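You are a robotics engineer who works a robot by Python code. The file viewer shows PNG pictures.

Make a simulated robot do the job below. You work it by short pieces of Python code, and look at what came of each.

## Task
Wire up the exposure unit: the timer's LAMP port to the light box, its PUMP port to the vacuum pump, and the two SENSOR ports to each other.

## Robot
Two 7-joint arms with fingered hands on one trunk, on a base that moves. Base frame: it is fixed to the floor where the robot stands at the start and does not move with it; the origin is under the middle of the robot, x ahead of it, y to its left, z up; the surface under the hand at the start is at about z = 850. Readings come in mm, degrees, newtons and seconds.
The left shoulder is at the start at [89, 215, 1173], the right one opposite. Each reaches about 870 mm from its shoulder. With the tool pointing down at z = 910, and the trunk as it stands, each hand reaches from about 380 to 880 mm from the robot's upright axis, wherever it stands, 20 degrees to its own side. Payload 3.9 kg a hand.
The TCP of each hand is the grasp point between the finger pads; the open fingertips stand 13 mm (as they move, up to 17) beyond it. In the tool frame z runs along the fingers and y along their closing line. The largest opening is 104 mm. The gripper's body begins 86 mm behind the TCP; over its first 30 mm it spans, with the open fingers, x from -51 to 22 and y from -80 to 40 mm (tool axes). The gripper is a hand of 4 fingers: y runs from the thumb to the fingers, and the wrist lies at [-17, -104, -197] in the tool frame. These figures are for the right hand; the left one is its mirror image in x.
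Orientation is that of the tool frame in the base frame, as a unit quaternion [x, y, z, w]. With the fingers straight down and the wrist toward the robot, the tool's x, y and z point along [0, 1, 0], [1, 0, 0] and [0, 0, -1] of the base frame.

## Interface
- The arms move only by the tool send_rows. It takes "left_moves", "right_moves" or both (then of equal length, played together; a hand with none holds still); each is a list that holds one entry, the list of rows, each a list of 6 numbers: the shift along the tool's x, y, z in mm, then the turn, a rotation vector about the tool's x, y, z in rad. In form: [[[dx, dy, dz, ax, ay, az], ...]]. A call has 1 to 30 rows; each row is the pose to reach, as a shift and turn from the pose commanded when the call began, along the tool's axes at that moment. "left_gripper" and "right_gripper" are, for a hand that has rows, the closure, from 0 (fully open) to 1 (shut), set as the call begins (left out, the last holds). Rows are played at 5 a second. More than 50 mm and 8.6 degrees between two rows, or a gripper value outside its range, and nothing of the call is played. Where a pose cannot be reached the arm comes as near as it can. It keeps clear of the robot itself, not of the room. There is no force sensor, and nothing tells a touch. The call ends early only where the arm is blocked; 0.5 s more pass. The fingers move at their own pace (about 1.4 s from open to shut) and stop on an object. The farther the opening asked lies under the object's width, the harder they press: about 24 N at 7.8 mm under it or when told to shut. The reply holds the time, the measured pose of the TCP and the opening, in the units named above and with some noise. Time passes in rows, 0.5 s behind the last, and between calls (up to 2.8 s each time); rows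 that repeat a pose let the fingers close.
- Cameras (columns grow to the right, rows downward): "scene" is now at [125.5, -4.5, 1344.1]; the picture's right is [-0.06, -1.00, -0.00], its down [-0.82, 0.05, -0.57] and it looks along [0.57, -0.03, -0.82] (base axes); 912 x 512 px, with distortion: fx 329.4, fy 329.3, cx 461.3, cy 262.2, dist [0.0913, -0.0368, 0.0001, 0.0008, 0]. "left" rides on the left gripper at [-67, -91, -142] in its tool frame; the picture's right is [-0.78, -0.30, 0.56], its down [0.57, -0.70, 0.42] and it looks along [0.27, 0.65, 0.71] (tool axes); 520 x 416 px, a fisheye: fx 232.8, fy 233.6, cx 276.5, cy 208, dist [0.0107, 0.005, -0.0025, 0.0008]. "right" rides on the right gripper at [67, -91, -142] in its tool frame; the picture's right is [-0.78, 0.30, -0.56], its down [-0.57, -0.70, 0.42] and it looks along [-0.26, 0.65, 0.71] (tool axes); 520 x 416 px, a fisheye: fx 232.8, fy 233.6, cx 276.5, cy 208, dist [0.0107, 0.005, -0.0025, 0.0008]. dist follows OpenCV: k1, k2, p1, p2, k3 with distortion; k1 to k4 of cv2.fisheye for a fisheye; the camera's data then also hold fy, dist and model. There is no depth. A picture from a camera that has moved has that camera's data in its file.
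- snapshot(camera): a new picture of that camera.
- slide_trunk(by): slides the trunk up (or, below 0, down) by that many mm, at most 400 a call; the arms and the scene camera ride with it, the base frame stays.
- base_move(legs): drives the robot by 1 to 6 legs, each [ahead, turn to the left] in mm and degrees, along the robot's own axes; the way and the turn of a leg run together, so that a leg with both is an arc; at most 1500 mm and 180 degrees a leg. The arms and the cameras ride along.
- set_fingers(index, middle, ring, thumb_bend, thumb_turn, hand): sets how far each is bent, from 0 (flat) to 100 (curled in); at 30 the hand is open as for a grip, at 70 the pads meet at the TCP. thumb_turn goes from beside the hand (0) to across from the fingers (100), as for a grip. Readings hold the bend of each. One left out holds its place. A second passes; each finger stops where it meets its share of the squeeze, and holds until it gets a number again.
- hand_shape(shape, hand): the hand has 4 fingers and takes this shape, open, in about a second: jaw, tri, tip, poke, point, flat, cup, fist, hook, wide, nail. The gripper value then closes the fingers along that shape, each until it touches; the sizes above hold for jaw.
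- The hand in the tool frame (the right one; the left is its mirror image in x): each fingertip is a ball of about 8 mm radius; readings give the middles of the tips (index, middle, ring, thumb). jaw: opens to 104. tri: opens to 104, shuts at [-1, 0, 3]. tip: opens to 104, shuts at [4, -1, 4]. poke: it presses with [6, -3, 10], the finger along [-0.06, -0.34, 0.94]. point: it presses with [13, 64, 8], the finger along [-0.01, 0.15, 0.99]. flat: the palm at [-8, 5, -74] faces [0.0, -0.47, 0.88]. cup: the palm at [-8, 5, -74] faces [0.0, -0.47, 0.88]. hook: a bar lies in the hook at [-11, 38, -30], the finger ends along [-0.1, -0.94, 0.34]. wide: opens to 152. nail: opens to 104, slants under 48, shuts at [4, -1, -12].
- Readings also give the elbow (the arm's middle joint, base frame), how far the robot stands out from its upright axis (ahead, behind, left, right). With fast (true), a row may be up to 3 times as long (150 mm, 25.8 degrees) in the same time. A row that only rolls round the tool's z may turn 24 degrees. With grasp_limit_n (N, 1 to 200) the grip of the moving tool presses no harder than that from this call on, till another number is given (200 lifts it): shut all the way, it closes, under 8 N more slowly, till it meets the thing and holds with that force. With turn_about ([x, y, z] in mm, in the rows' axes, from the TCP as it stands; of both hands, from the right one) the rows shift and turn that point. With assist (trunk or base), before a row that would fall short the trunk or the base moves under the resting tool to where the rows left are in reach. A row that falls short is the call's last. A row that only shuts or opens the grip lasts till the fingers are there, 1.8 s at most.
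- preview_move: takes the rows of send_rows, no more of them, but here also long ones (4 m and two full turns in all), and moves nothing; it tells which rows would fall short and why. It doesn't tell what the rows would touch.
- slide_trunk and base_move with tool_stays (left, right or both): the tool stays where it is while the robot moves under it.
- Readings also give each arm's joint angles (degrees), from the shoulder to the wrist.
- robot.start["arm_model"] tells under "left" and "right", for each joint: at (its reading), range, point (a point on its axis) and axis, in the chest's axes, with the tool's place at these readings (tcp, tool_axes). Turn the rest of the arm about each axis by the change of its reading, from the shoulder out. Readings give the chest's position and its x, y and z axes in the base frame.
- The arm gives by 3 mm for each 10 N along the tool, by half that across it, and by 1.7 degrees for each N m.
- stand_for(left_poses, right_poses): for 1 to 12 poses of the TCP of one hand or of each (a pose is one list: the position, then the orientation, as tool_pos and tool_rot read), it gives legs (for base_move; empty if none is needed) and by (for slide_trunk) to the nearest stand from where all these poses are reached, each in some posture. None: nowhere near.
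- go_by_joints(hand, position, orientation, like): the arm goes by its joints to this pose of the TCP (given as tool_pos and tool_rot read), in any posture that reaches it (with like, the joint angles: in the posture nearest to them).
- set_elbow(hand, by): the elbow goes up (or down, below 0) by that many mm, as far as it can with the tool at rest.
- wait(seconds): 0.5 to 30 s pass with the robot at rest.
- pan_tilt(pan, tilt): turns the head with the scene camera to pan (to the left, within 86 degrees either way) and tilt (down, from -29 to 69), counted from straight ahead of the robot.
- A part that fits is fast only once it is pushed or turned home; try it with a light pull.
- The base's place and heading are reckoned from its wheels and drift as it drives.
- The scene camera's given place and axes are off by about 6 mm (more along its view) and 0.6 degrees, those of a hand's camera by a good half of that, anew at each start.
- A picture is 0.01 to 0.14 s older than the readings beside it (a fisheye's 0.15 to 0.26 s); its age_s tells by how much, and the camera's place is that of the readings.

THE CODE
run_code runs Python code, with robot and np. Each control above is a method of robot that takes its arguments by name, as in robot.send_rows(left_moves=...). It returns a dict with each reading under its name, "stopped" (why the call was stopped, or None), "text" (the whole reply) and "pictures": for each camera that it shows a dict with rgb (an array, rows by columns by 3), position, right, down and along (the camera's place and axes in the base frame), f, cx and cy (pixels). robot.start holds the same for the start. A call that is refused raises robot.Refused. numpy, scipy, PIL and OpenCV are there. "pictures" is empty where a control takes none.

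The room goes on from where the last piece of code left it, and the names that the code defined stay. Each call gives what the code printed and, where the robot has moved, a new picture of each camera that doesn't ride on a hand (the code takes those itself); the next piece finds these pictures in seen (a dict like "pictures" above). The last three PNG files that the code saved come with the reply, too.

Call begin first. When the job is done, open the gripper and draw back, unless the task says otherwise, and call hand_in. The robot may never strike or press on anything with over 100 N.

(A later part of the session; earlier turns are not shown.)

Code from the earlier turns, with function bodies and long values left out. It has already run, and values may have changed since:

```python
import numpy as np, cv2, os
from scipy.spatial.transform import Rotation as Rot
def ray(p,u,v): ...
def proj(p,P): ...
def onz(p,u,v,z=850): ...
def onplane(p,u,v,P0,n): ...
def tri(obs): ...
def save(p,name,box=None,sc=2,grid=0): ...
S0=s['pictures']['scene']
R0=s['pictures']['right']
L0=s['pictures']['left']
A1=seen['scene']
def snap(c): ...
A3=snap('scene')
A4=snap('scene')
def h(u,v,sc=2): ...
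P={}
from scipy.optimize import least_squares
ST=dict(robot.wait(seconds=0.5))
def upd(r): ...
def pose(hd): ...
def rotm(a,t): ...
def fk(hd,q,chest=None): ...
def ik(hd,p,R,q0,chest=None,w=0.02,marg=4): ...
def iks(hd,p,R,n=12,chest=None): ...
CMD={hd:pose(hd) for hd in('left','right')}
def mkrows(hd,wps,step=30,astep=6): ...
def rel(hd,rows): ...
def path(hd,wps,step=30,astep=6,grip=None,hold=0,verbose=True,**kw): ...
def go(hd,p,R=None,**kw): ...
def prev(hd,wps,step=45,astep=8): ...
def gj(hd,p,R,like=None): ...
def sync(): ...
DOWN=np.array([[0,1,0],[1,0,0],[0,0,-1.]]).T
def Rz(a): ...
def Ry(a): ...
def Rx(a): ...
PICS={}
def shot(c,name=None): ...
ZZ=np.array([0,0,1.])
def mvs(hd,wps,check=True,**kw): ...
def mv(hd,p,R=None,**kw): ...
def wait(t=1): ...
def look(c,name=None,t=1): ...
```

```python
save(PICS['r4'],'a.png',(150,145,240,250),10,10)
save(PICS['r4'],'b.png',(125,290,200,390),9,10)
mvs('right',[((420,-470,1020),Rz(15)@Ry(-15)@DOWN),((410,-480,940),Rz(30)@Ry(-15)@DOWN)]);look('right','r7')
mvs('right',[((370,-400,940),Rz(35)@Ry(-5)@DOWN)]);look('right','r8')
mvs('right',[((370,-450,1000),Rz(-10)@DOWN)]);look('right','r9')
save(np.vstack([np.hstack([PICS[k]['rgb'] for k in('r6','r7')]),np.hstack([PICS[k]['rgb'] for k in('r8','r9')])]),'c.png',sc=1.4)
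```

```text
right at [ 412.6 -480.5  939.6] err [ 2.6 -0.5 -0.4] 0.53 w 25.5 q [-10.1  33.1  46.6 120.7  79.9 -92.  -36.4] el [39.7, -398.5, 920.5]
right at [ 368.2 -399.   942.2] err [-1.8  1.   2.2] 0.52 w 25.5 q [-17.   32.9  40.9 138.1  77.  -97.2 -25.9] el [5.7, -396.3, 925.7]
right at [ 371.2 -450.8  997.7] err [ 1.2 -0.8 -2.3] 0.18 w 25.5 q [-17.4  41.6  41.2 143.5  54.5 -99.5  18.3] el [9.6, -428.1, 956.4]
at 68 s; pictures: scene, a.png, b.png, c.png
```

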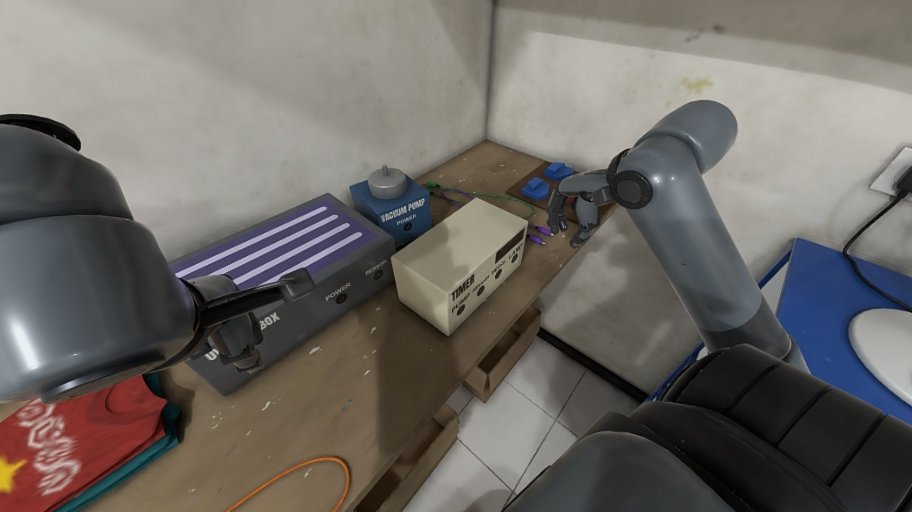

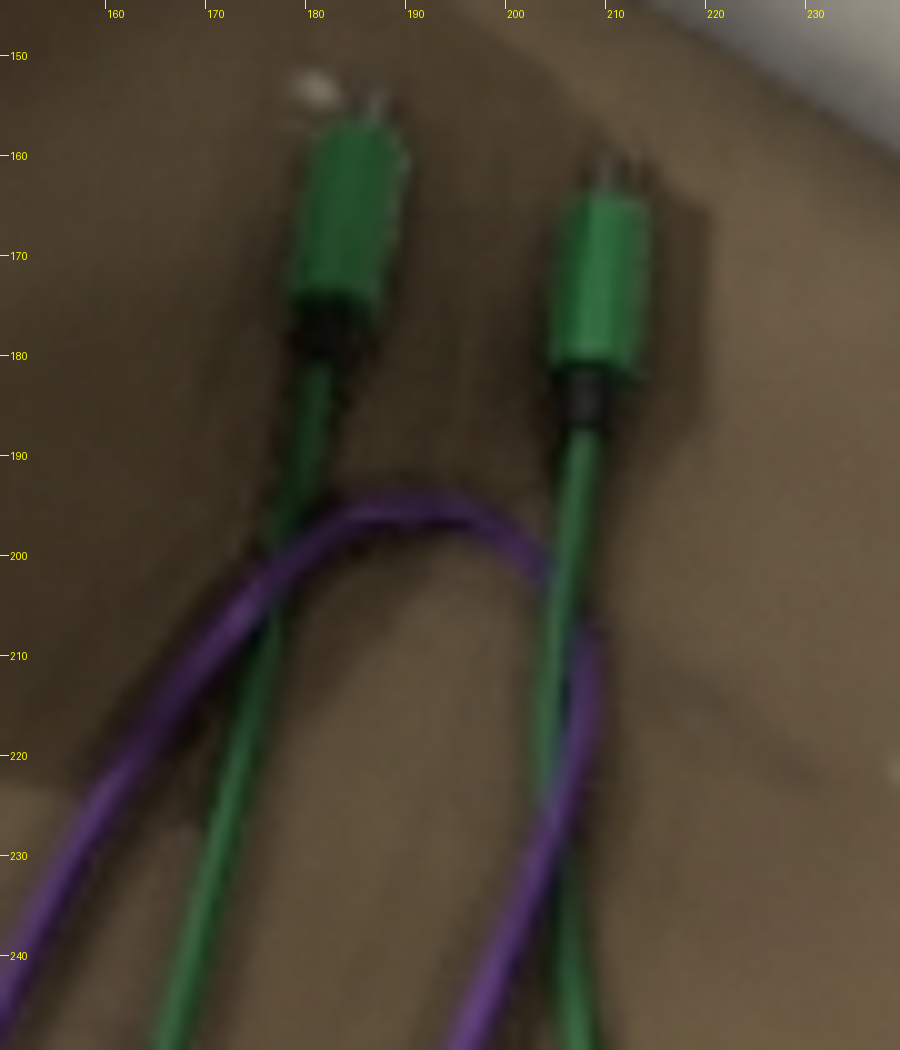

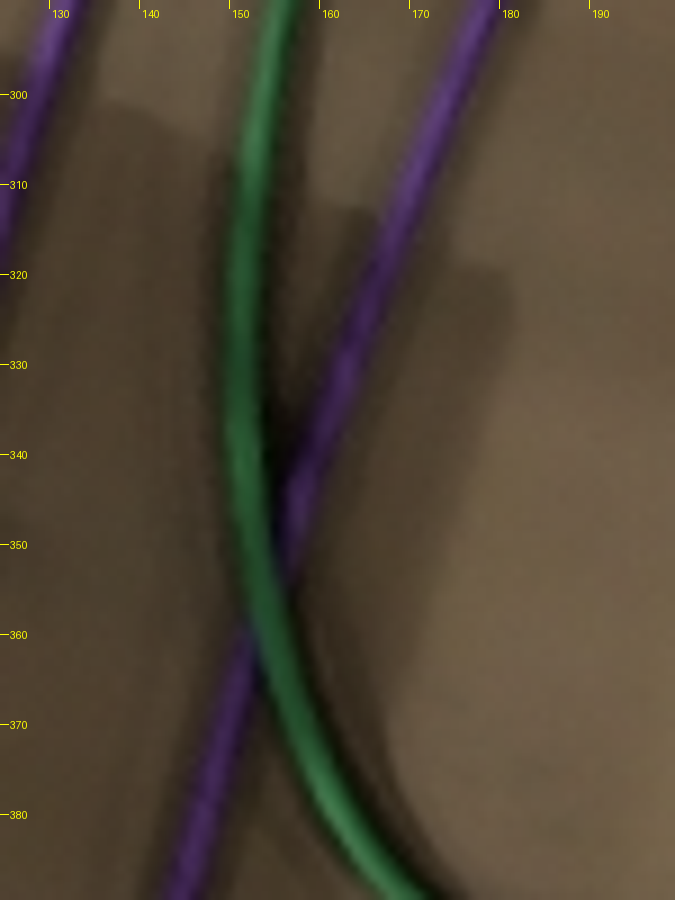

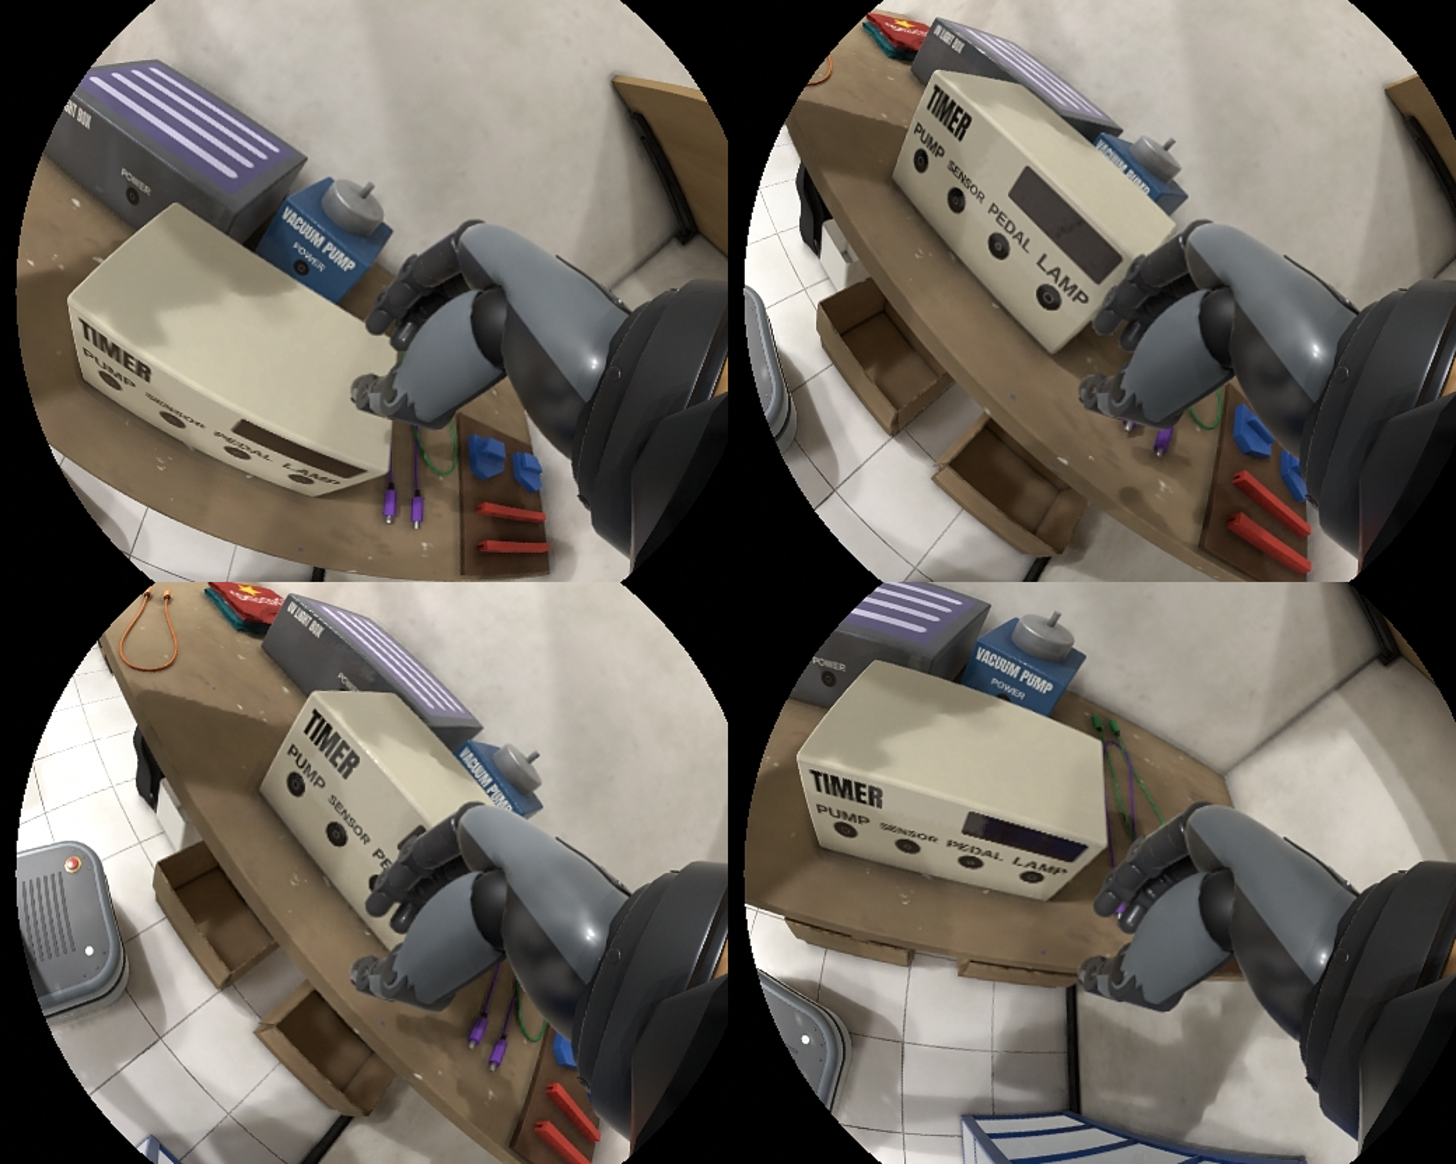

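```python
from scipy import ndimage as ndi
PICS['S0']=dict(S0,cam='scene');PICS['R0']=dict(R0,cam='right');PICS['L0']=dict(L0,cam='left')
PICS['A3']=dict(A3,cam='scene');PICS['A4']=dict(A4,cam='scene');PICS['A1']=dict(A1,cam='scene')
def nv(a): return np.array([np.cos(np.radians(a)),np.sin(np.radians(a)),0])
PORT={k:P[k].copy() for k in('tPUMP','tSENS','tPED','tLAMP','lPOW','pPOW')};PORT['lSENS']=np.array([567,-166,893.])
YAW={'t':15.3,'l':11.4,'p':2}
def rect(p,C,ex,ey,half=22,res=4):
    g=np.arange(-half,half+1e-6,1/res);X,Y=np.meshgrid(g,g)
    Q=C+X.reshape(-1,1)*ex+Y.reshape(-1,1)*ey
    uv=proj(p,Q).reshape(len(g),len(g),2).astype(np.float32)
    return cv2.remap(p['rgb'],uv[...,0],uv[...,1],cv2.INTER_CUBIC),g
def finddisc(p,C,yaw,rad=11,half=26,srch=11):
    n=nv(yaw);ex=np.cross(n,ZZ);ey=-ZZ
    im,g=rect(p,C,ex,ey,half);G=np.log(im.astype(float).mean(2)+5)
    X,Y=np.meshgrid(g,g);rr=np.hypot(X,Y)
    k=((rr>rad-3.5)&(rr<rad)).astype(float);k/=k.sum();k2=((rr>=rad)&(rr<rad+3.5)&(Y>-rad)).astype(float);k2/=k2.sum()
    sc=cv2.filter2D(G,-1,k2-k,borderType=cv2.BORDER_REPLICATE);sc[rr>srch]=-9
    i,j=np.unravel_index(sc.argmax(),sc.shape);c=np.array([g[j],g[i]])
    # refine by edge points
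    Gl=im.astype(float).mean(2)
    for it in range(2):
        an=np.radians(np.arange(0,360,10));rs=np.arange(rad-3.5,rad+3.6,.25);E=[]
        for a in an:
            pts=c[None]+rs[:,None]*np.array([np.cos(a),np.sin(a)])
            v=ndi.map_coordinates(Gl,[(pts[:,1]+half)*4,(pts[:,0]+half)*4],order=1,mode='nearest')
            d=np.maximum(np.gradient(v),0)**3
            if d.sum()>0: E.append(c+(d@rs/d.sum())*np.array([np.cos(a),np.sin(a)]))
        E=np.array(E)
        so=least_squares(lambda x:np.linalg.norm(E-x[:2],axis=1)-x[2],[*c,rad],loss='soft_l1',f_scale=.3);c=so.x[:2]
    Q=C+c[0]*ex+c[1]*ey
    im=im.copy();cv2.circle(im,tuple(int(round(x)) for x in (c+half)*4),int(so.x[2]*4),(255,0,0),1)
    return proj(p,Q),sc.max(),so.x[2],np.sqrt(np.mean(so.fun**2)),im,Q
OBS=[];tiles=[]
for k,p in PICS.items():
    for n,C in PORT.items():
        d=C-p['position'];d/=np.linalg.norm(d)
        uv=proj(p,C)
        if d@nv(YAW[n[0]])<0.3 or d@p['along']<0.35 or not(10<uv[0]<p['rgb'].shape[1]-10 and 10<uv[1]<p['rgb'].shape[0]-10): continue
        uv,sc,rad,rms,im,Q=finddisc(p,C,YAW[n[0]])
        ok=sc>0.17 and rms<0.6
        im=cv2.resize(im,(104,104),interpolation=cv2.INTER_AREA);cv2.putText(im,f'{k} {n}',(1,10),0,.35,(0,255,0) if ok else (255,0,0));cv2.putText(im,f'{rad:.1f} {rms:.2f}',(1,100),0,.35,(255,255,0));tiles.append(im)
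        if ok: OBS.append((k,n,uv))
def sheet(tiles,n):
    tiles=tiles+[np.zeros_like(tiles[0])]*(-len(tiles)%n)
    return np.vstack([np.hstack(tiles[i:i+n]) for i in range(0,len(tiles),n)])
save(sheet(tiles,14),'a.png',sc=1.1);print(len(OBS))
```

```text
74
at 68 s; pictures: a.png
```

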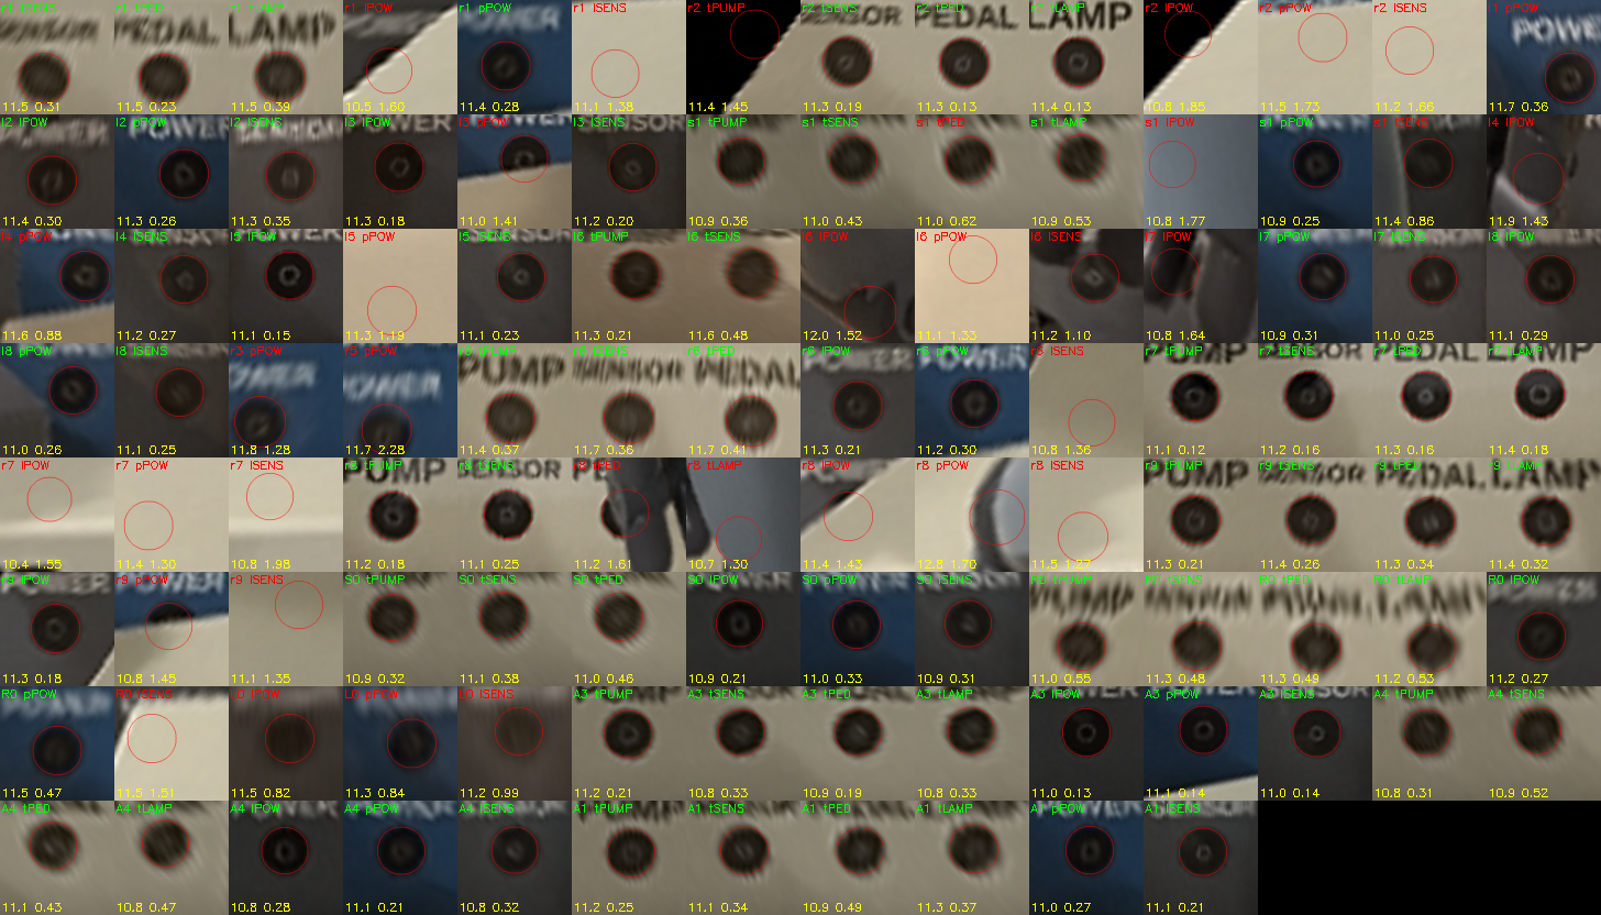

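```python
CAL={c:np.zeros(6) for c in('scene','left','right')}
def cal(p,x=None):
    x=CAL[p['cam']] if x is None else x
    q=dict(p);Rc=np.stack([p['right'],p['down'],p['along']],1);U,_,Vt=np.linalg.svd(Rc);Rc=U@Vt
    R2=Rc@Rot.from_rotvec(np.radians(x[3:])).as_matrix()
    q['position']=p['position']+Rc@x[:3];q['right'],q['down'],q['along']=R2.T
    return q
def BA(OBS,X0,sig=0.3,onz_=None):
    names=sorted({n for _,n,_ in OBS});views=sorted({k for k,_,_ in OBS});cams=['scene','left','right']
    byv={k:[(names.index(n),uv) for kk,n,uv in OBS if kk==k] for k in views}
    x0=np.r_[np.concatenate([CAL[c] for c in cams]),np.zeros(6*len(views)),np.concatenate([X0[n] for n in names]),850]
    fl=[i for i,n in enumerate(names) if n.startswith('f')]
    def f(x,ret=False):
        X=x[18+6*len(views):-1].reshape(-1,3);res=[];rv={}
        for i,k in enumerate(views):
            p=PICS[k];ci=cams.index(p['cam']);dv=x[18+6*i:24+6*i]
            q=cal(p,x[6*ci:6*ci+6]+dv)
            e=np.atleast_2d(proj(q,X[[j for j,_ in byv[k]]]))-np.array([uv for _,uv in byv[k]])
            rv[k]=e;res.append((e/sig).ravel());res.append(dv/np.array([.5,.5,.5,.08,.08,.08]))
        res.append(x[:18]/np.array([6,6,6,.6,.6,.6]+[3,3,3,.35,.35,.35]*2));res.append((X[fl,2]-x[-1])/.3)
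        return rv if ret else np.concatenate(res)
    so=least_squares(f,x0,loss='soft_l1',max_nfev=25);x=so.x
    for i,c in enumerate(cams): CAL[c]=x[6*i:6*i+6]
    X=x[18+6*len(views):-1].reshape(-1,3);rv=f(x,True)
    with np.printoptions(precision=2):
        print(CAL,'table',x[-1]);print('sd',np.sqrt(np.diag(np.linalg.inv(so.jac.T@so.jac)))[:18])
        for i,k in enumerate(views): print(k,len(rv[k]),round(float(np.sqrt(np.mean(rv[k]**2))),2),x[18+6*i:24+6*i])
    return dict(zip(names,X)),x[-1]
X,_=BA(OBS,PORT);PORT.update(X);print(PORT)
def ortho(p,x0,x1,y0,y1,z,res=1):
    xs=np.arange(x1,x0,-1/res);ys=np.arange(y1,y0,-1/res);Y,X=np.meshgrid(ys,xs)
    Q=np.stack([X.ravel(),Y.ravel(),np.full(X.size,z)],1)
    uv=proj(p,Q).reshape(*X.shape,2).astype(np.float32)
    bad=(((Q-p['position'])@p['along'])/np.linalg.norm(Q-p['position'],axis=1)<.3).reshape(X.shape);uv[bad]=-10
    return cv2.remap(p['rgb'],uv[...,0],uv[...,1],cv2.INTER_CUBIC)
save(sheet([ortho(cal(PICS[k]),250,920,-750,400,850,.65) for k in('S0','l3','r3','l2')],2),'a.png',sc=1)
```

```text
{'scene': array([-1.32,  2.61, -2.02,  0.24,  0.53,  0.27]), 'left': array([ 0.48, -0.73, -0.81,  0.01,  0.17,  0.17]), 'right': array([ 1.24, -0.62, -3.7 ,  0.1 ,  0.06,  0.12])} table 829.0482708439707
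Traceback (most recent call last):
  File "code17", line 30, in <module>
    X,_=BA(OBS,PORT);PORT.update(X);print(PORT)
        ~~^^^^^^^^^^
  File "code17", line 27, in BA
    print(CAL,'table',x[-1]);print('sd',np.sqrt(np.diag(np.linalg.inv(so.jac.T@so.jac)))[:18])
                                                        ~~~~~~~~~~~~~^^^^^^^^^^^^^^^^^
numpy.linalg.LinAlgError: Singular matrix
at 68 s; pictures: none, as the robot has not moved
```

```python
_inv=np.linalg.inv;np.linalg.inv=np.linalg.pinv
X,_=BA(OBS,PORT);PORT.update(X);print(PORT)
def ortho(p,x0,x1,y0,y1,z,res=1):
    xs=np.arange(x1,x0,-1/res);ys=np.arange(y1,y0,-1/res);Y,X=np.meshgrid(ys,xs)
    Q=np.stack([X.ravel(),Y.ravel(),np.full(X.size,z)],1)
    uv=proj(p,Q).reshape(*X.shape,2).astype(np.float32)
    bad=(((Q-p['position'])@p['along'])/np.linalg.norm(Q-p['position'],axis=1)<.3).reshape(X.shape);uv[bad]=-10
    return cv2.remap(p['rgb'],uv[...,0],uv[...,1],cv2.INTER_CUBIC)
save(sheet([ortho(cal(PICS[k]),250,920,-750,400,848,.65) for k in('S0','l3','r3','l2')],2),'a.png',sc=1)
```

```text
{'scene': array([-1.4 ,  2.8 , -2.09,  0.25,  0.52,  0.28]), 'left': array([ 0.7 , -0.27, -0.48,  0.04,  0.12,  0.18]), 'right': array([ 1.13, -0.33, -3.19,  0.11,  0.1 ,  0.14])} table 860.5318156658955
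sd [1.14 1.68 1.36 0.13 0.11 0.11 1.46 1.34 1.18 0.21 0.22 0.15 1.28 1.31 1.17 0.15 0.17 0.12]
A1 6 0.05 [ 0.    0.09  0.   -0.02 -0.   -0.02]
A3 7 0.06 [-0.1  -0.08  0.02  0.01 -0.03  0.01]
A4 7 0.04 [ 0.03  0.   -0.01  0.    0.01  0.  ]
R0 6 0.11 [ 0.1  -0.11  0.11  0.01  0.02 -0.02]
S0 6 0.06 [ 0.05 -0.03 -0.02  0.02  0.03  0.02]
l2 3 0.1 [-0.14 -1.05  0.26 -0.07 -0.03  0.01]
l3 2 0.09 [ 0.1  -0.46 -0.17  0.07  0.01 -0.  ]
l4 1 0.29 [-0.53  0.99  0.13 -0.11 -0.07 -0.01]
l5 2 0.06 [ 0.02 -0.08 -0.05  0.01  0.01 -0.  ]
l6 2 0.11 [ 0.41  0.4  -0.17  0.04  0.06 -0.  ]
l7 2 0.07 [ 0.2  -0.24 -0.05  0.05  0.04 -0.  ]
l8 3 0.15 [-0.12  0.4   0.03 -0.03 -0.01  0.01]
r1 4 0.13 [-0.13 -0.64 -0.32  0.05 -0.04  0.08]
r2 3 0.11 [-0.21  0.08 -0.41  0.01 -0.06 -0.02]
r6 5 0.08 [ 0.   -0.9  -0.02  0.04  0.01  0.05]
r7 4 0.08 [-0.4   0.33  0.12 -0.04 -0.02 -0.02]
r8 2 0.12 [ 0.45  0.33  0.09 -0.04  0.05  0.  ]
r9 5 0.08 [ 0.25  0.33  0.29 -0.03  0.05 -0.07]
s1 4 0.03 [ 0.    0.04 -0.   -0.01  0.    0.  ]
{'tPUMP': array([ 404.2, -250.5,  896.7]), 'tSENS': array([ 418.7, -305.9,  896.4]), 'tPED': array([ 433.1, -360.2,  896.1]), 'tLAMP': array([ 447.6, -415.5,  896.1]), 'lPOW': array([548.4, -91.6, 897.4]), 'pPOW': array([ 661.3, -287.6,  897.4]), 'lSENS': array([ 564.5, -169.7,  897.5])}
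at 68 s; pictures: a.png
```

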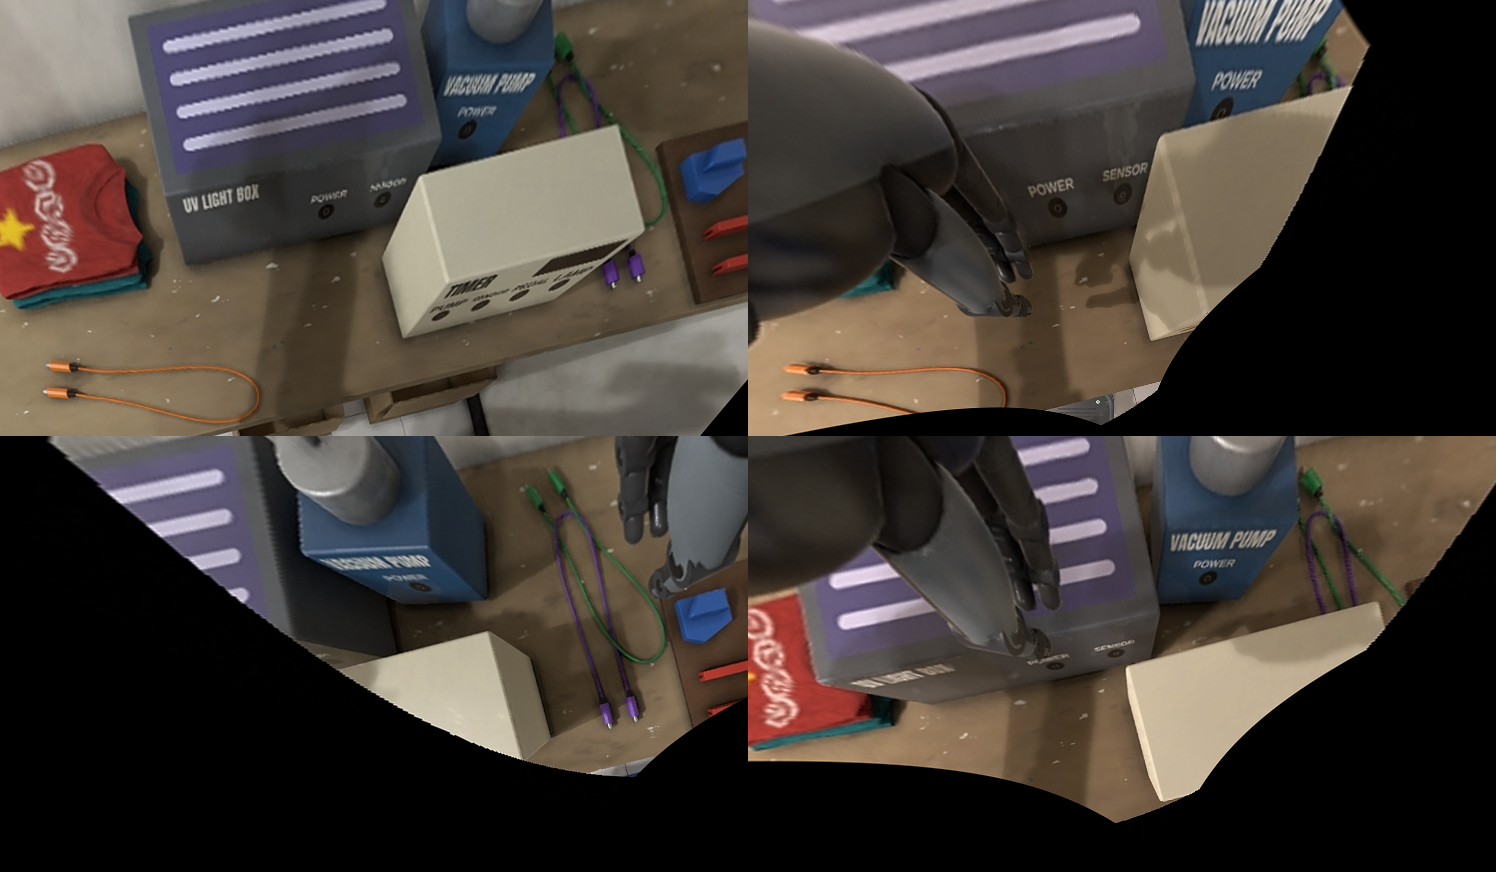

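```python
def flecks(p,z=851):
    q=cal(p);im=ortho(q,250,920,-750,400,z,1).astype(float)
    G=np.log(im.mean(2)+3);D=ndi.gaussian_filter(G,1.6)-ndi.gaussian_filter(G,5)
    bg=cv2.medianBlur(im.astype(np.uint8),15).astype(float)+1e-3
    tab=(bg[...,0]/bg[...,2]>1.35)&(bg[...,0]/bg[...,2]<2.1)&(bg[...,0]/bg[...,1]>1.1)&(bg[...,0]/bg[...,1]<1.42)&(bg.mean(2)>35)
    tab=ndi.binary_erosion(tab,iterations=9)
    out=[]
    for i,j in zip(*np.where((D==ndi.maximum_filter(D,15))&(D>0.06)&tab)):
        w=np.maximum(D[i-7:i+8,j-7:j+8]-.4*D[i,j],0)
        if w.shape!=(15,15):continue
        lab,_=ndi.label(w>0);w=w*(lab==lab[7,7])
        if w[0].any() or w[-1].any() or w[:,0].any() or w[:,-1].any(): continue
        ci,cj=ndi.center_of_mass(w);Q=np.array([920-(i-7+ci),400-(j-7+cj),z])
        c=im[i,j]
        if c[0]/max(c[2],1)>1.7 or c[0]<c[2]: continue
        d=Q-q['position']
        if np.linalg.norm(d)**2/abs(d[2])/q['f']>3.2: continue
        out.append((Q,proj(q,Q)))
    return out
FL=[(k,Q,uv) for k,p in PICS.items() for Q,uv in flecks(p)]
from scipy.cluster.hierarchy import fclusterdata
lab=fclusterdata(np.array([Q for _,Q,_ in FL]),5,'distance',method='average')
OB2=list(OBS);X0=dict(PORT);cnt=[]
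for l in set(lab):
    m=[FL[i] for i in np.where(lab==l)[0]]
    if len(m)>=4 and len({k for k,_,_ in m})==len(m): cnt.append((len(m),l,m))
cnt.sort(key=lambda x:-x[0]);print(len(cnt),[c[0] for c in cnt])
for n_,l,m in cnt[:35]:
    X0[f'f{l}']=np.mean([Q for _,Q,_ in m],0);OB2+=[(k,f'f{l}',uv) for k,_,uv in m]
XX,TZ=BA(OB2,X0)
PORT={k:XX[k] for k in PORT};print(PORT)
```

```text
22 [17, 16, 15, 14, 14, 12, 10, 9, 7, 7, 7, 6, 6, 6, 5, 5, 5, 4, 4, 4, 4, 4]
{'scene': array([-2.05,  0.9 , -2.95,  0.2 ,  0.58,  0.25]), 'left': array([ 0.69, -1.94, -0.72, -0.01,  0.02,  0.23]), 'right': array([ 1.38, -1.52, -3.63,  0.03,  0.2 ,  0.12])} table 849.3153895429163
sd [0.85 1.21 1.06 0.1  0.09 0.08 0.96 0.78 0.68 0.09 0.09 0.07 0.88 1.01 0.84 0.1  0.11 0.07]
A1 9 0.09 [ 0.01 -0.02  0.04  0.   -0.01 -0.03]
A3 14 0.06 [-0.18 -0.02 -0.    0.02 -0.06 -0.03]
A4 21 0.1 [-0.05  0.02 -0.02 -0.    0.02  0.01]
L0 11 0.11 [ 0.36  0.14  0.01 -0.02  0.12  0.02]
R0 12 0.06 [-0.06 -0.16  0.04  0.01 -0.01  0.01]
S0 21 0.09 [ 0.14  0.08 -0.19 -0.01  0.04  0.03]
l1 3 0.17 [-0.03 -0.2   1.02  0.05 -0.04  0.  ]
l2 15 0.1 [-0.08 -0.1   0.71  0.05 -0.01 -0.03]
l3 11 0.11 [ 0.17 -0.59 -0.34  0.01 -0.01  0.  ]
l4 10 0.24 [ 0.19  0.14  1.27 -0.44 -0.1  -0.9 ]
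l5 11 0.17 [-0.21  0.05 -0.36 -0.01  0.02  0.01]
l6 7 0.07 [-0.14  0.04 -0.33  0.    0.02  0.07]
l7 14 0.08 [ 0.18 -0.22 -0.46 -0.    0.02 -0.01]
l8 13 0.16 [-0.47  1.1  -0.18  0.01 -0.01  0.05]
r1 9 0.08 [-0.44 -0.11 -0.7  -0.02 -0.09  0.36]
r2 6 0.07 [-0.19 -0.05 -1.22  0.01 -0.1   0.  ]
r3 5 0.07 [ 0.24 -0.17 -0.01  0.02  0.02 -0.  ]
r4 1 0.04 [-0.09  0.07 -0.07 -0.01 -0.02 -0.01]
r5 4 0.13 [ 0.23  0.35  0.36 -0.03  0.12 -0.06]
r6 14 0.11 [ 0.06 -0.84  0.05  0.05  0.03  0.06]
r7 11 0.1 [-0.44 -0.03  0.87  0.03 -0.04 -0.02]
r8 7 0.17 [ 0.88  0.38 -0.15 -0.05  0.06 -0.02]
r9 9 0.12 [ 0.11  0.27  0.23 -0.02  0.04 -0.04]
s1 17 0.15 [ 0.06 -0.05  0.15 -0.    0.01  0.02]
{'tPUMP': array([ 404.5, -250.7,  898.3]), 'tSENS': array([ 419. , -306. ,  898.2]), 'tPED': array([ 433.1, -360.1,  898.1]), 'tLAMP': array([ 447.3, -415.2,  898.2]), 'lPOW': array([549.3, -91.9, 898.2]), 'pPOW': array([ 662.1, -288. ,  898.3]), 'lSENS': array([ 565.4, -170. ,  898.3])}
at 68 s; pictures: none, as the robot has not moved
```

```python
C_={k:cal(p) for k,p in PICS.items()}
def T2(*a): return tri([(C_[k],*(h(u,v,sc))) for k,u,v,sc in a])
print('timTBL',T2(('S0',556,191,1),('R0',259,240,2),('l1',881,657,2),('l2',743,495,2),('l3',720,151,2),('r1',218,116,2)))
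print('timTFL',T2(('S0',599.5,249,1),('R0',181,352,2),('l2',976,720,2),('r1',78,190,2)))
print('timTBR',T2(('S0',682,158.5,1),('R0',491,350,2),('l2',983,155,2),('r1',453,281,2),('r2',494,145,2),('r5',348,593,2)))
print('timBBL',T2(('S0',541,236,1),('l3',786,326,2)))
print('timBFL',T2(('S0',576,290,1),('l3',957,490,2)))
print('lbTFR',T2(('S0',565,172,1),('l1',890,495,2),('l2',740,370,2),('r1',296,131,2),('r5',100,322,2)))
print('lbTBR',T2(('l1',606,274,2),('l2',543,237,2),('r1',432,87,2),('r5',322,156,2),('r3',316,70,2)))
print('pTFL',T2(('l1',790,333,2),('r1',372,122,2),('r5',220,262,2),('r3',208,125,2)))
print('pTFR',T2(('l1',946,209,2),('l2',817,157,2),('r5',361,393,2),('r3',301,222,2),('r4',102,275,2)))
print('pTBR',T2(('r1',535,178,2),('r5',473,294,2),('r3',431,178,2),('r4',297,165,2)))
print('pBFR',T2(('r5',331,459,2),('r3',280,323,2),('r4',133,394,2)))
save(sheet([ortho(C_[k],480,700,-340,-100,z,3) for k,z in(('l1',968),('l2',968),('l1',958),('l2',958))],2),'a.png',sc=1)
```

```text
timTBL (array([ 521.9, -184.8,  968.1]), [1.8, 0.9, 4.8, 2.3, 1.6, 1.4])
timTFL (array([ 397.3, -219.3,  970.1]), [0.5, 0.1, 1.4, 1.2])
timTBR (array([ 579.8, -415.1,  971.3]), [0.7, 0.9, 0.9, 0.8, 0.7, 1.1])
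timBBL (array([ 515.6, -184.1,  858.9]), [1.2, 1.2])
timBFL (array([ 395.7, -217.2,  859.2]), [0.5, 0.5])
lbTFR (array([ 576.7, -217.6,  960. ]), [0.9, 1.8, 0.9, 2.1, 2.3])
lbTBR (array([ 786.2, -173.5,  962.2]), [1.3, 0.8, 2.6, 1.5, 1.2])
pTFL (array([ 658.8, -227.5,  963. ]), [5.0, 3.7, 1.2, 1.3])
pTFR (array([ 666.2, -350.9,  963.1]), [1.8, 2.4, 2.0, 0.8, 2.0])
pTBR (array([ 795.1, -343.2,  959.3]), [0.8, 0.7, 0.3, 1.1])
pBFR (array([ 667.3, -350.3,  858.3]), [0.6, 1.2, 0.8])
at 68 s; pictures: a.png
```

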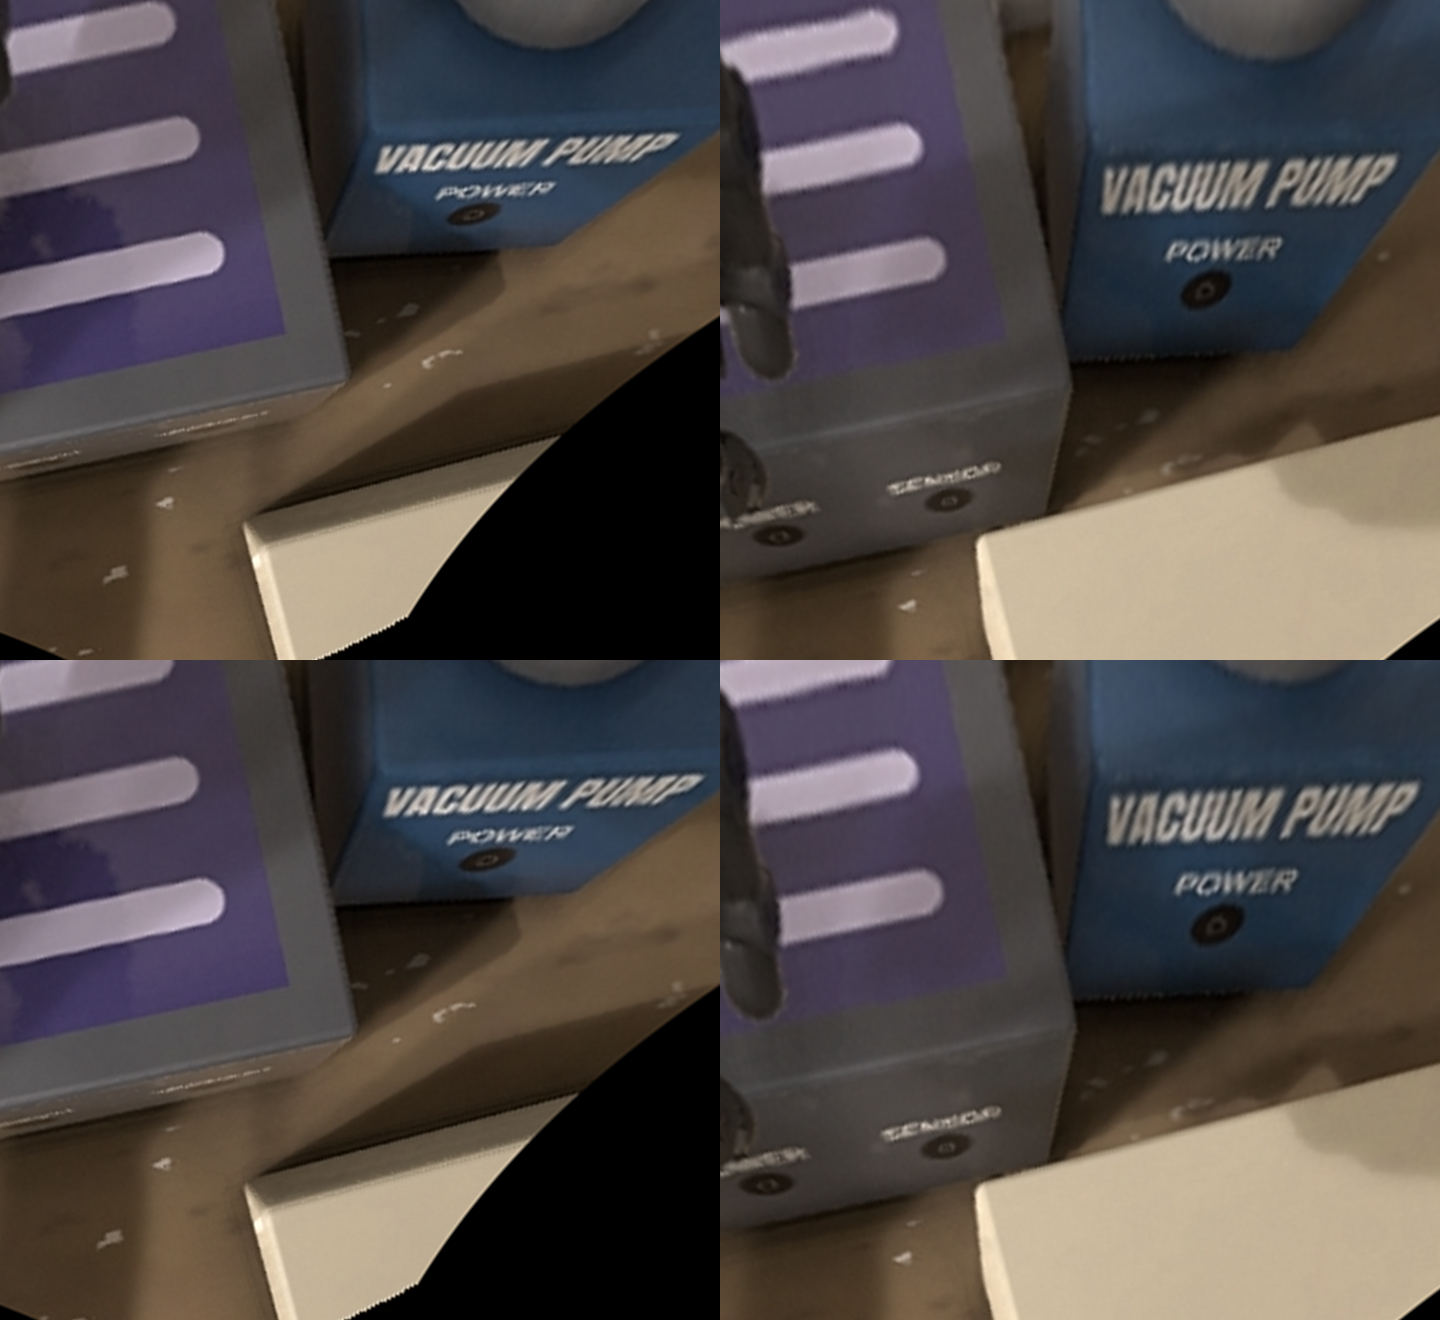

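```python
YAW={'t':14.6,'l':11.6,'p':3.4};TZ=849.5
SG={'right':1,'left':-1}
def Rplug(hd,yaw,rho=0,tilt=0):
    # index side toward the pin direction (yaw); rho rolls the wrist over the plug, tilt leans the hand back
    n=nv(yaw);sg=SG[hd];x=sg*n;z=-ZZ;R=np.stack([x,np.cross(z,x),z],1)
    return rotm(n,np.radians(sg*rho))@R@Ry(-sg*tilt)
for hd in('right','left'):
    R=Rplug(hd,0,37,10);print(hd,'wrist',R@np.array([-17*SG[hd],-104,-197]))
def show(hd,p,R,n=8):
    for q in iks(hd,p,R,n):
        print('   ',np.round(q),'el',np.round(fk(hd,q)[2][3]))
for hd,pn in[('right','tLAMP'),('right','tPUMP'),('right','pPOW'),('left','lSENS'),('left','lPOW'),('left','tSENS')]:
    print(hd,pn);show(hd,PORT[pn]-30*nv(YAW[pn[0]]),Rplug(hd,YAW[pn[0]],40,5))
for hd,p,yaw in[('right',(503,-533,862),194),('right',(830,-420,862),25),('right',(352,310,862),90),('left',(352,310,862),90),('left',(430,0,862),-90),('left',(430,0,862),0)]:
    print(hd,p,yaw);show(hd,np.array(p),Rplug(hd,yaw))
```

```text
right wrist [ 17.5 -35.5 219.9]
left wrist [ 17.5  35.5 219.9]
right tLAMP
    [ -9. 104.  -4. 115. 101. -77.  93.] el [  94. -505. 1216.]
    [  13.  105.  -32.   95.  -74.   75. -108.] el [ 106. -504. 1219.]
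    [  29.  107.  -50.   96.  -72.   74. -108.] el [ 109. -502. 1230.]
    [102.  -3. 121. 118.  87.  80. 158.] el [ 368. -129. 1192.]
    [ 98.  -3. 119.  96. -94. -83.  -1.] el [ 370. -136. 1174.]
right tPUMP
    [  -1.   70.   -3.  140.   79. -105.  122.] el [  98. -494. 1051.]
    [ 34. 102. -47. 121. -81.  76. -77.] el [ 127. -503. 1212.]
right pPOW
    [ 55.  57. -46.  79.  80. -98. 112.] el [ 292. -417. 1098.]
    [ 71.  62. -74.  56. -82.  86. -89.] el [ 305. -415. 1158.]
    [ 83.  -9.  90.  57. -72. -98.  52.] el [ 361. -131. 1108.]
    [ 92.  -7. 109.  56. -87. -90.  51.] el [ 366. -127. 1145.]
left lSENS
    [ 97.  15. -95.  57. -67.  73. -25.] el [ 377.  168. 1193.]
    [  60.   -3.  -44.   76.   49. -109.  168.] el [ 328.  142. 1017.]
    [ 109.   13. -116.   60.  -43.   63.  -31.] el [ 365.  146. 1242.]
left lPOW
    [ 93.  31. -92.  76. -74.  73. -22.] el [ 378.  254. 1197.]
left tSENS
    [105.  -6. -93.  55. -66.  71.  -3.] el [ 337.   62. 1197.]
    [  99.   -4.  -82.   78.   97.  -75. -159.] el [ 346.   78. 1178.]
right (503, -533, 862) 194
    [  52.   73.  -53.   48.  121. -101. -118.] el [ 243. -464. 1131.]
    [ 81.  37. 130.  50.  81. 110.   6.] el [ 348. -351. 1148.]
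    [ 61.  71. -97.  27. -31. 100.  37.] el [ 257. -455. 1132.]
    [  77.   40.  130.   21.  -88. -111. -149.] el [ 337. -369. 1135.]
right (830, -420, 862) 25
right (352, 310, 862) 90
    [107. -14. -96.  84.  66. -81. 127.] el [ 312.  -28. 1188.]
    [ 112.  -17.  -92.   62. -107.   77.  -73.] el [ 297.  -13. 1204.]
left (352, 310, 862) 90
    [ 73.  87. -96. 106. -68.  93.  28.] el [ 210.  481. 1206.]
    [  65.   89.  -78.  126.  115.  -95. -132.] el [ 198.  487. 1199.]
left (430, 0, 862) -90
    [ 112.   39. -110.  120. -121.   63.  -64.] el [ 352.  267. 1292.]
    [  89.   48. -107.  136.   35.  -79.  121.] el [ 354.  339. 1193.]
    [  5.   2. -49. 123. -24. -99.  42.] el [114. 210. 865.]
left (430, 0, 862) 0
    [ 110.   19. -113.   86.  -72.   90.  -13.] el [ 366.  171. 1257.]
    [ 140.   -1. -128.  102.  143.  -63.  168.] el [ 270.   49. 1339.]
at 68 s; pictures: none, as the robot has not moved
```

```python
upd(robot.pan_tilt(pan=0,tilt=15))
mvs('left',[((450,20,1150),DOWN),((450,16,1260),DOWN)],grip=0.87)
a=look('scene','h1')
def toolview(p,hd,ax1,ax2,r1,r2,res=5,off=(0,0,0),grid=10):
    q=cal(p);t,R=p['tool'][hd];g1=np.arange(*r1,1/res);g2=np.arange(*r2,1/res);X,Y=np.meshgrid(g1,g2)
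    Q=t+R@np.array(off,float)+X.reshape(-1,1)*R[:,ax1]+Y.reshape(-1,1)*R[:,ax2]
    uv=proj(q,Q).reshape(*X.shape,2).astype(np.float32);im=cv2.remap(p['rgb'],uv[...,0],uv[...,1],cv2.INTER_CUBIC)
    im=(255*(im/255.)**.7).astype(np.uint8);ov=im.copy()
    for v in range(int(np.ceil(r1[0]/grid))*grid,r1[1],grid):
        x=int((v-r1[0])*res);cv2.line(ov,(x,0),(x,im.shape[0]),(255,255,0) if v else (255,0,0),1);cv2.putText(im,str(v),(x+2,12),0,.35,(255,0,0))
    for v in range(int(np.ceil(r2[0]/grid))*grid,r2[1],grid):
        y=int((v-r2[0])*res);cv2.line(ov,(0,y),(im.shape[1],y),(255,255,0) if v else (255,0,0),1);cv2.putText(im,str(v),(2,y-2),0,.35,(255,0,0))
    return cv2.addWeighted(im,.75,ov,.25,0)
v1=toolview(a,'left',0,2,(-60,70),(-150,25))
mvs('left',[((440,-4,1250),Rplug('left',180-30+0*1)),],check=True) if False else None
mvs('left',[((420,-4,1230),Rplug('left',-45)),((420,-4,1230),Rplug('left',0))])
b=look('scene','h2')
v2=toolview(b,'left',1,2,(-100,70),(-150,25))
save(np.hstack([v1,v2]),'a.png',sc=1);print(ST['left_fingertips'])
```

```text
left at [ 453.    17.7 1259.1] err [ 3.   1.7 -0.9] 0.11 w 15.4 q [ 151.6   63.7 -108.3   99.3  -65.5   76.3 -121. ] el [193.5, 338.9, 1425.1]
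left at [ 418.8   -5.2 1230.9] err [-1.2 -1.2  0.9] 0.46 w 15.4 q [ 154.    31.2 -121.3   75.3  -43.7  115.2  -45.1] el [219.1, 182.6, 1442.4]
[[-8.3, 14.0, 4.3], [11.2, 14.0, 3.9], [30.2, -6.8, -53.6], [-0.1, -15.3, 2.5]]
at 77 s; pictures: scene, a.png
```

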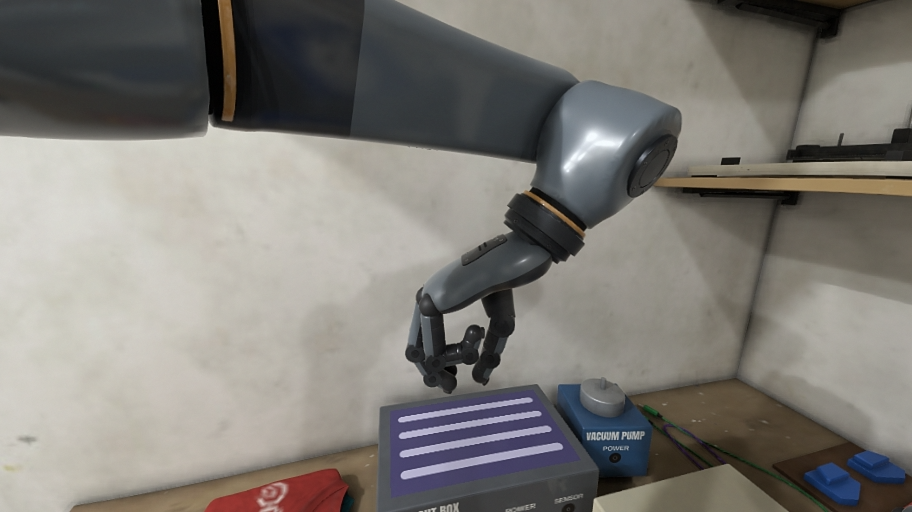

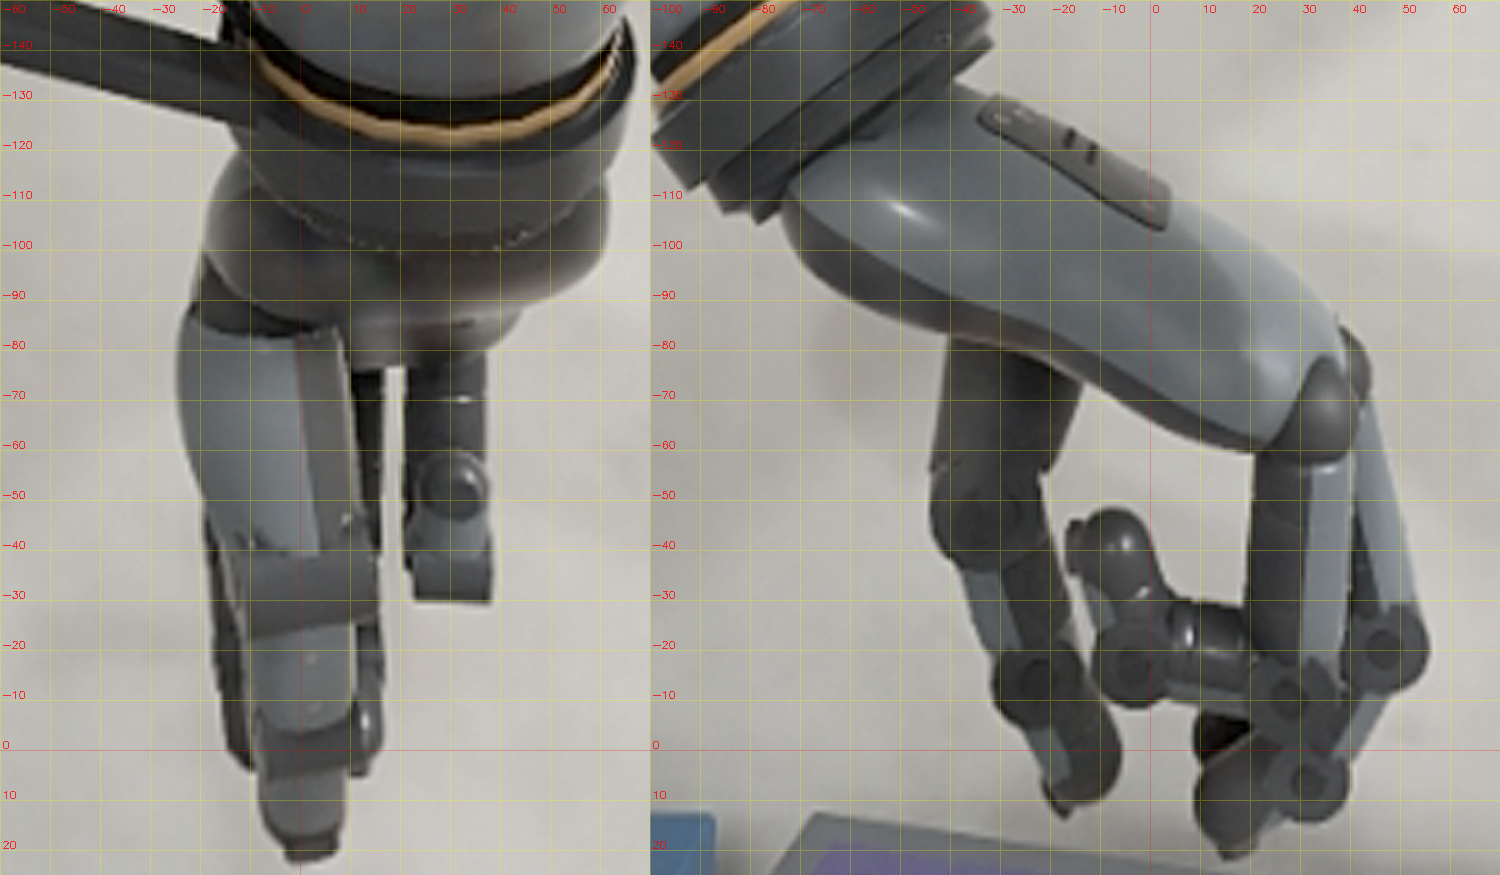

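```python
mvs('left',[((420,60,1150),Rplug('left',-50)),((430,150,1100),Rplug('left',-70))])
upd(robot.pan_tilt(pan=-25,tilt=50))
def gortho(p,x0,x1,y0,y1,z,res=6,grid=10,gam=.7):
    im=ortho(cal(p),x0,x1,y0,y1,z,res);im=(255*(im/255.)**gam).astype(np.uint8);ov=im.copy()
    for v in range(int(np.ceil(x0/grid))*grid,int(x1),grid):
        y=int((x1-v)*res);cv2.line(ov,(0,y),(im.shape[1],y),(255,255,0),1);cv2.putText(im,str(v),(2,y-2),0,.35,(255,255,0))
    for v in range(int(np.ceil(y0/grid))*grid,int(y1),grid):
        x=int((y1-v)*res);cv2.line(ov,(x,0),(x,im.shape[0]),(255,255,0),1)
        if (v//grid)%2==0 or grid*res>45: cv2.putText(im,str(v),(x+2,12),0,.35,(255,255,0))
    return cv2.addWeighted(im,.85,ov,.15,0)
save(sheet([gortho(PICS[k],465,545,-595,-510,857,8) for k in('r2','r3','r1','A3')],2),'a.png',sc=1)
```

```text
left at [ 429.   149.7 1103.4] err [-1.  -0.3  3.4] 0.05 w 15.4 q [ 145.3   85.  -117.6  128.8  -87.8   76.9  -95.3] el [170.8, 425.8, 1358.4]
at 82 s; pictures: scene, a.png
```

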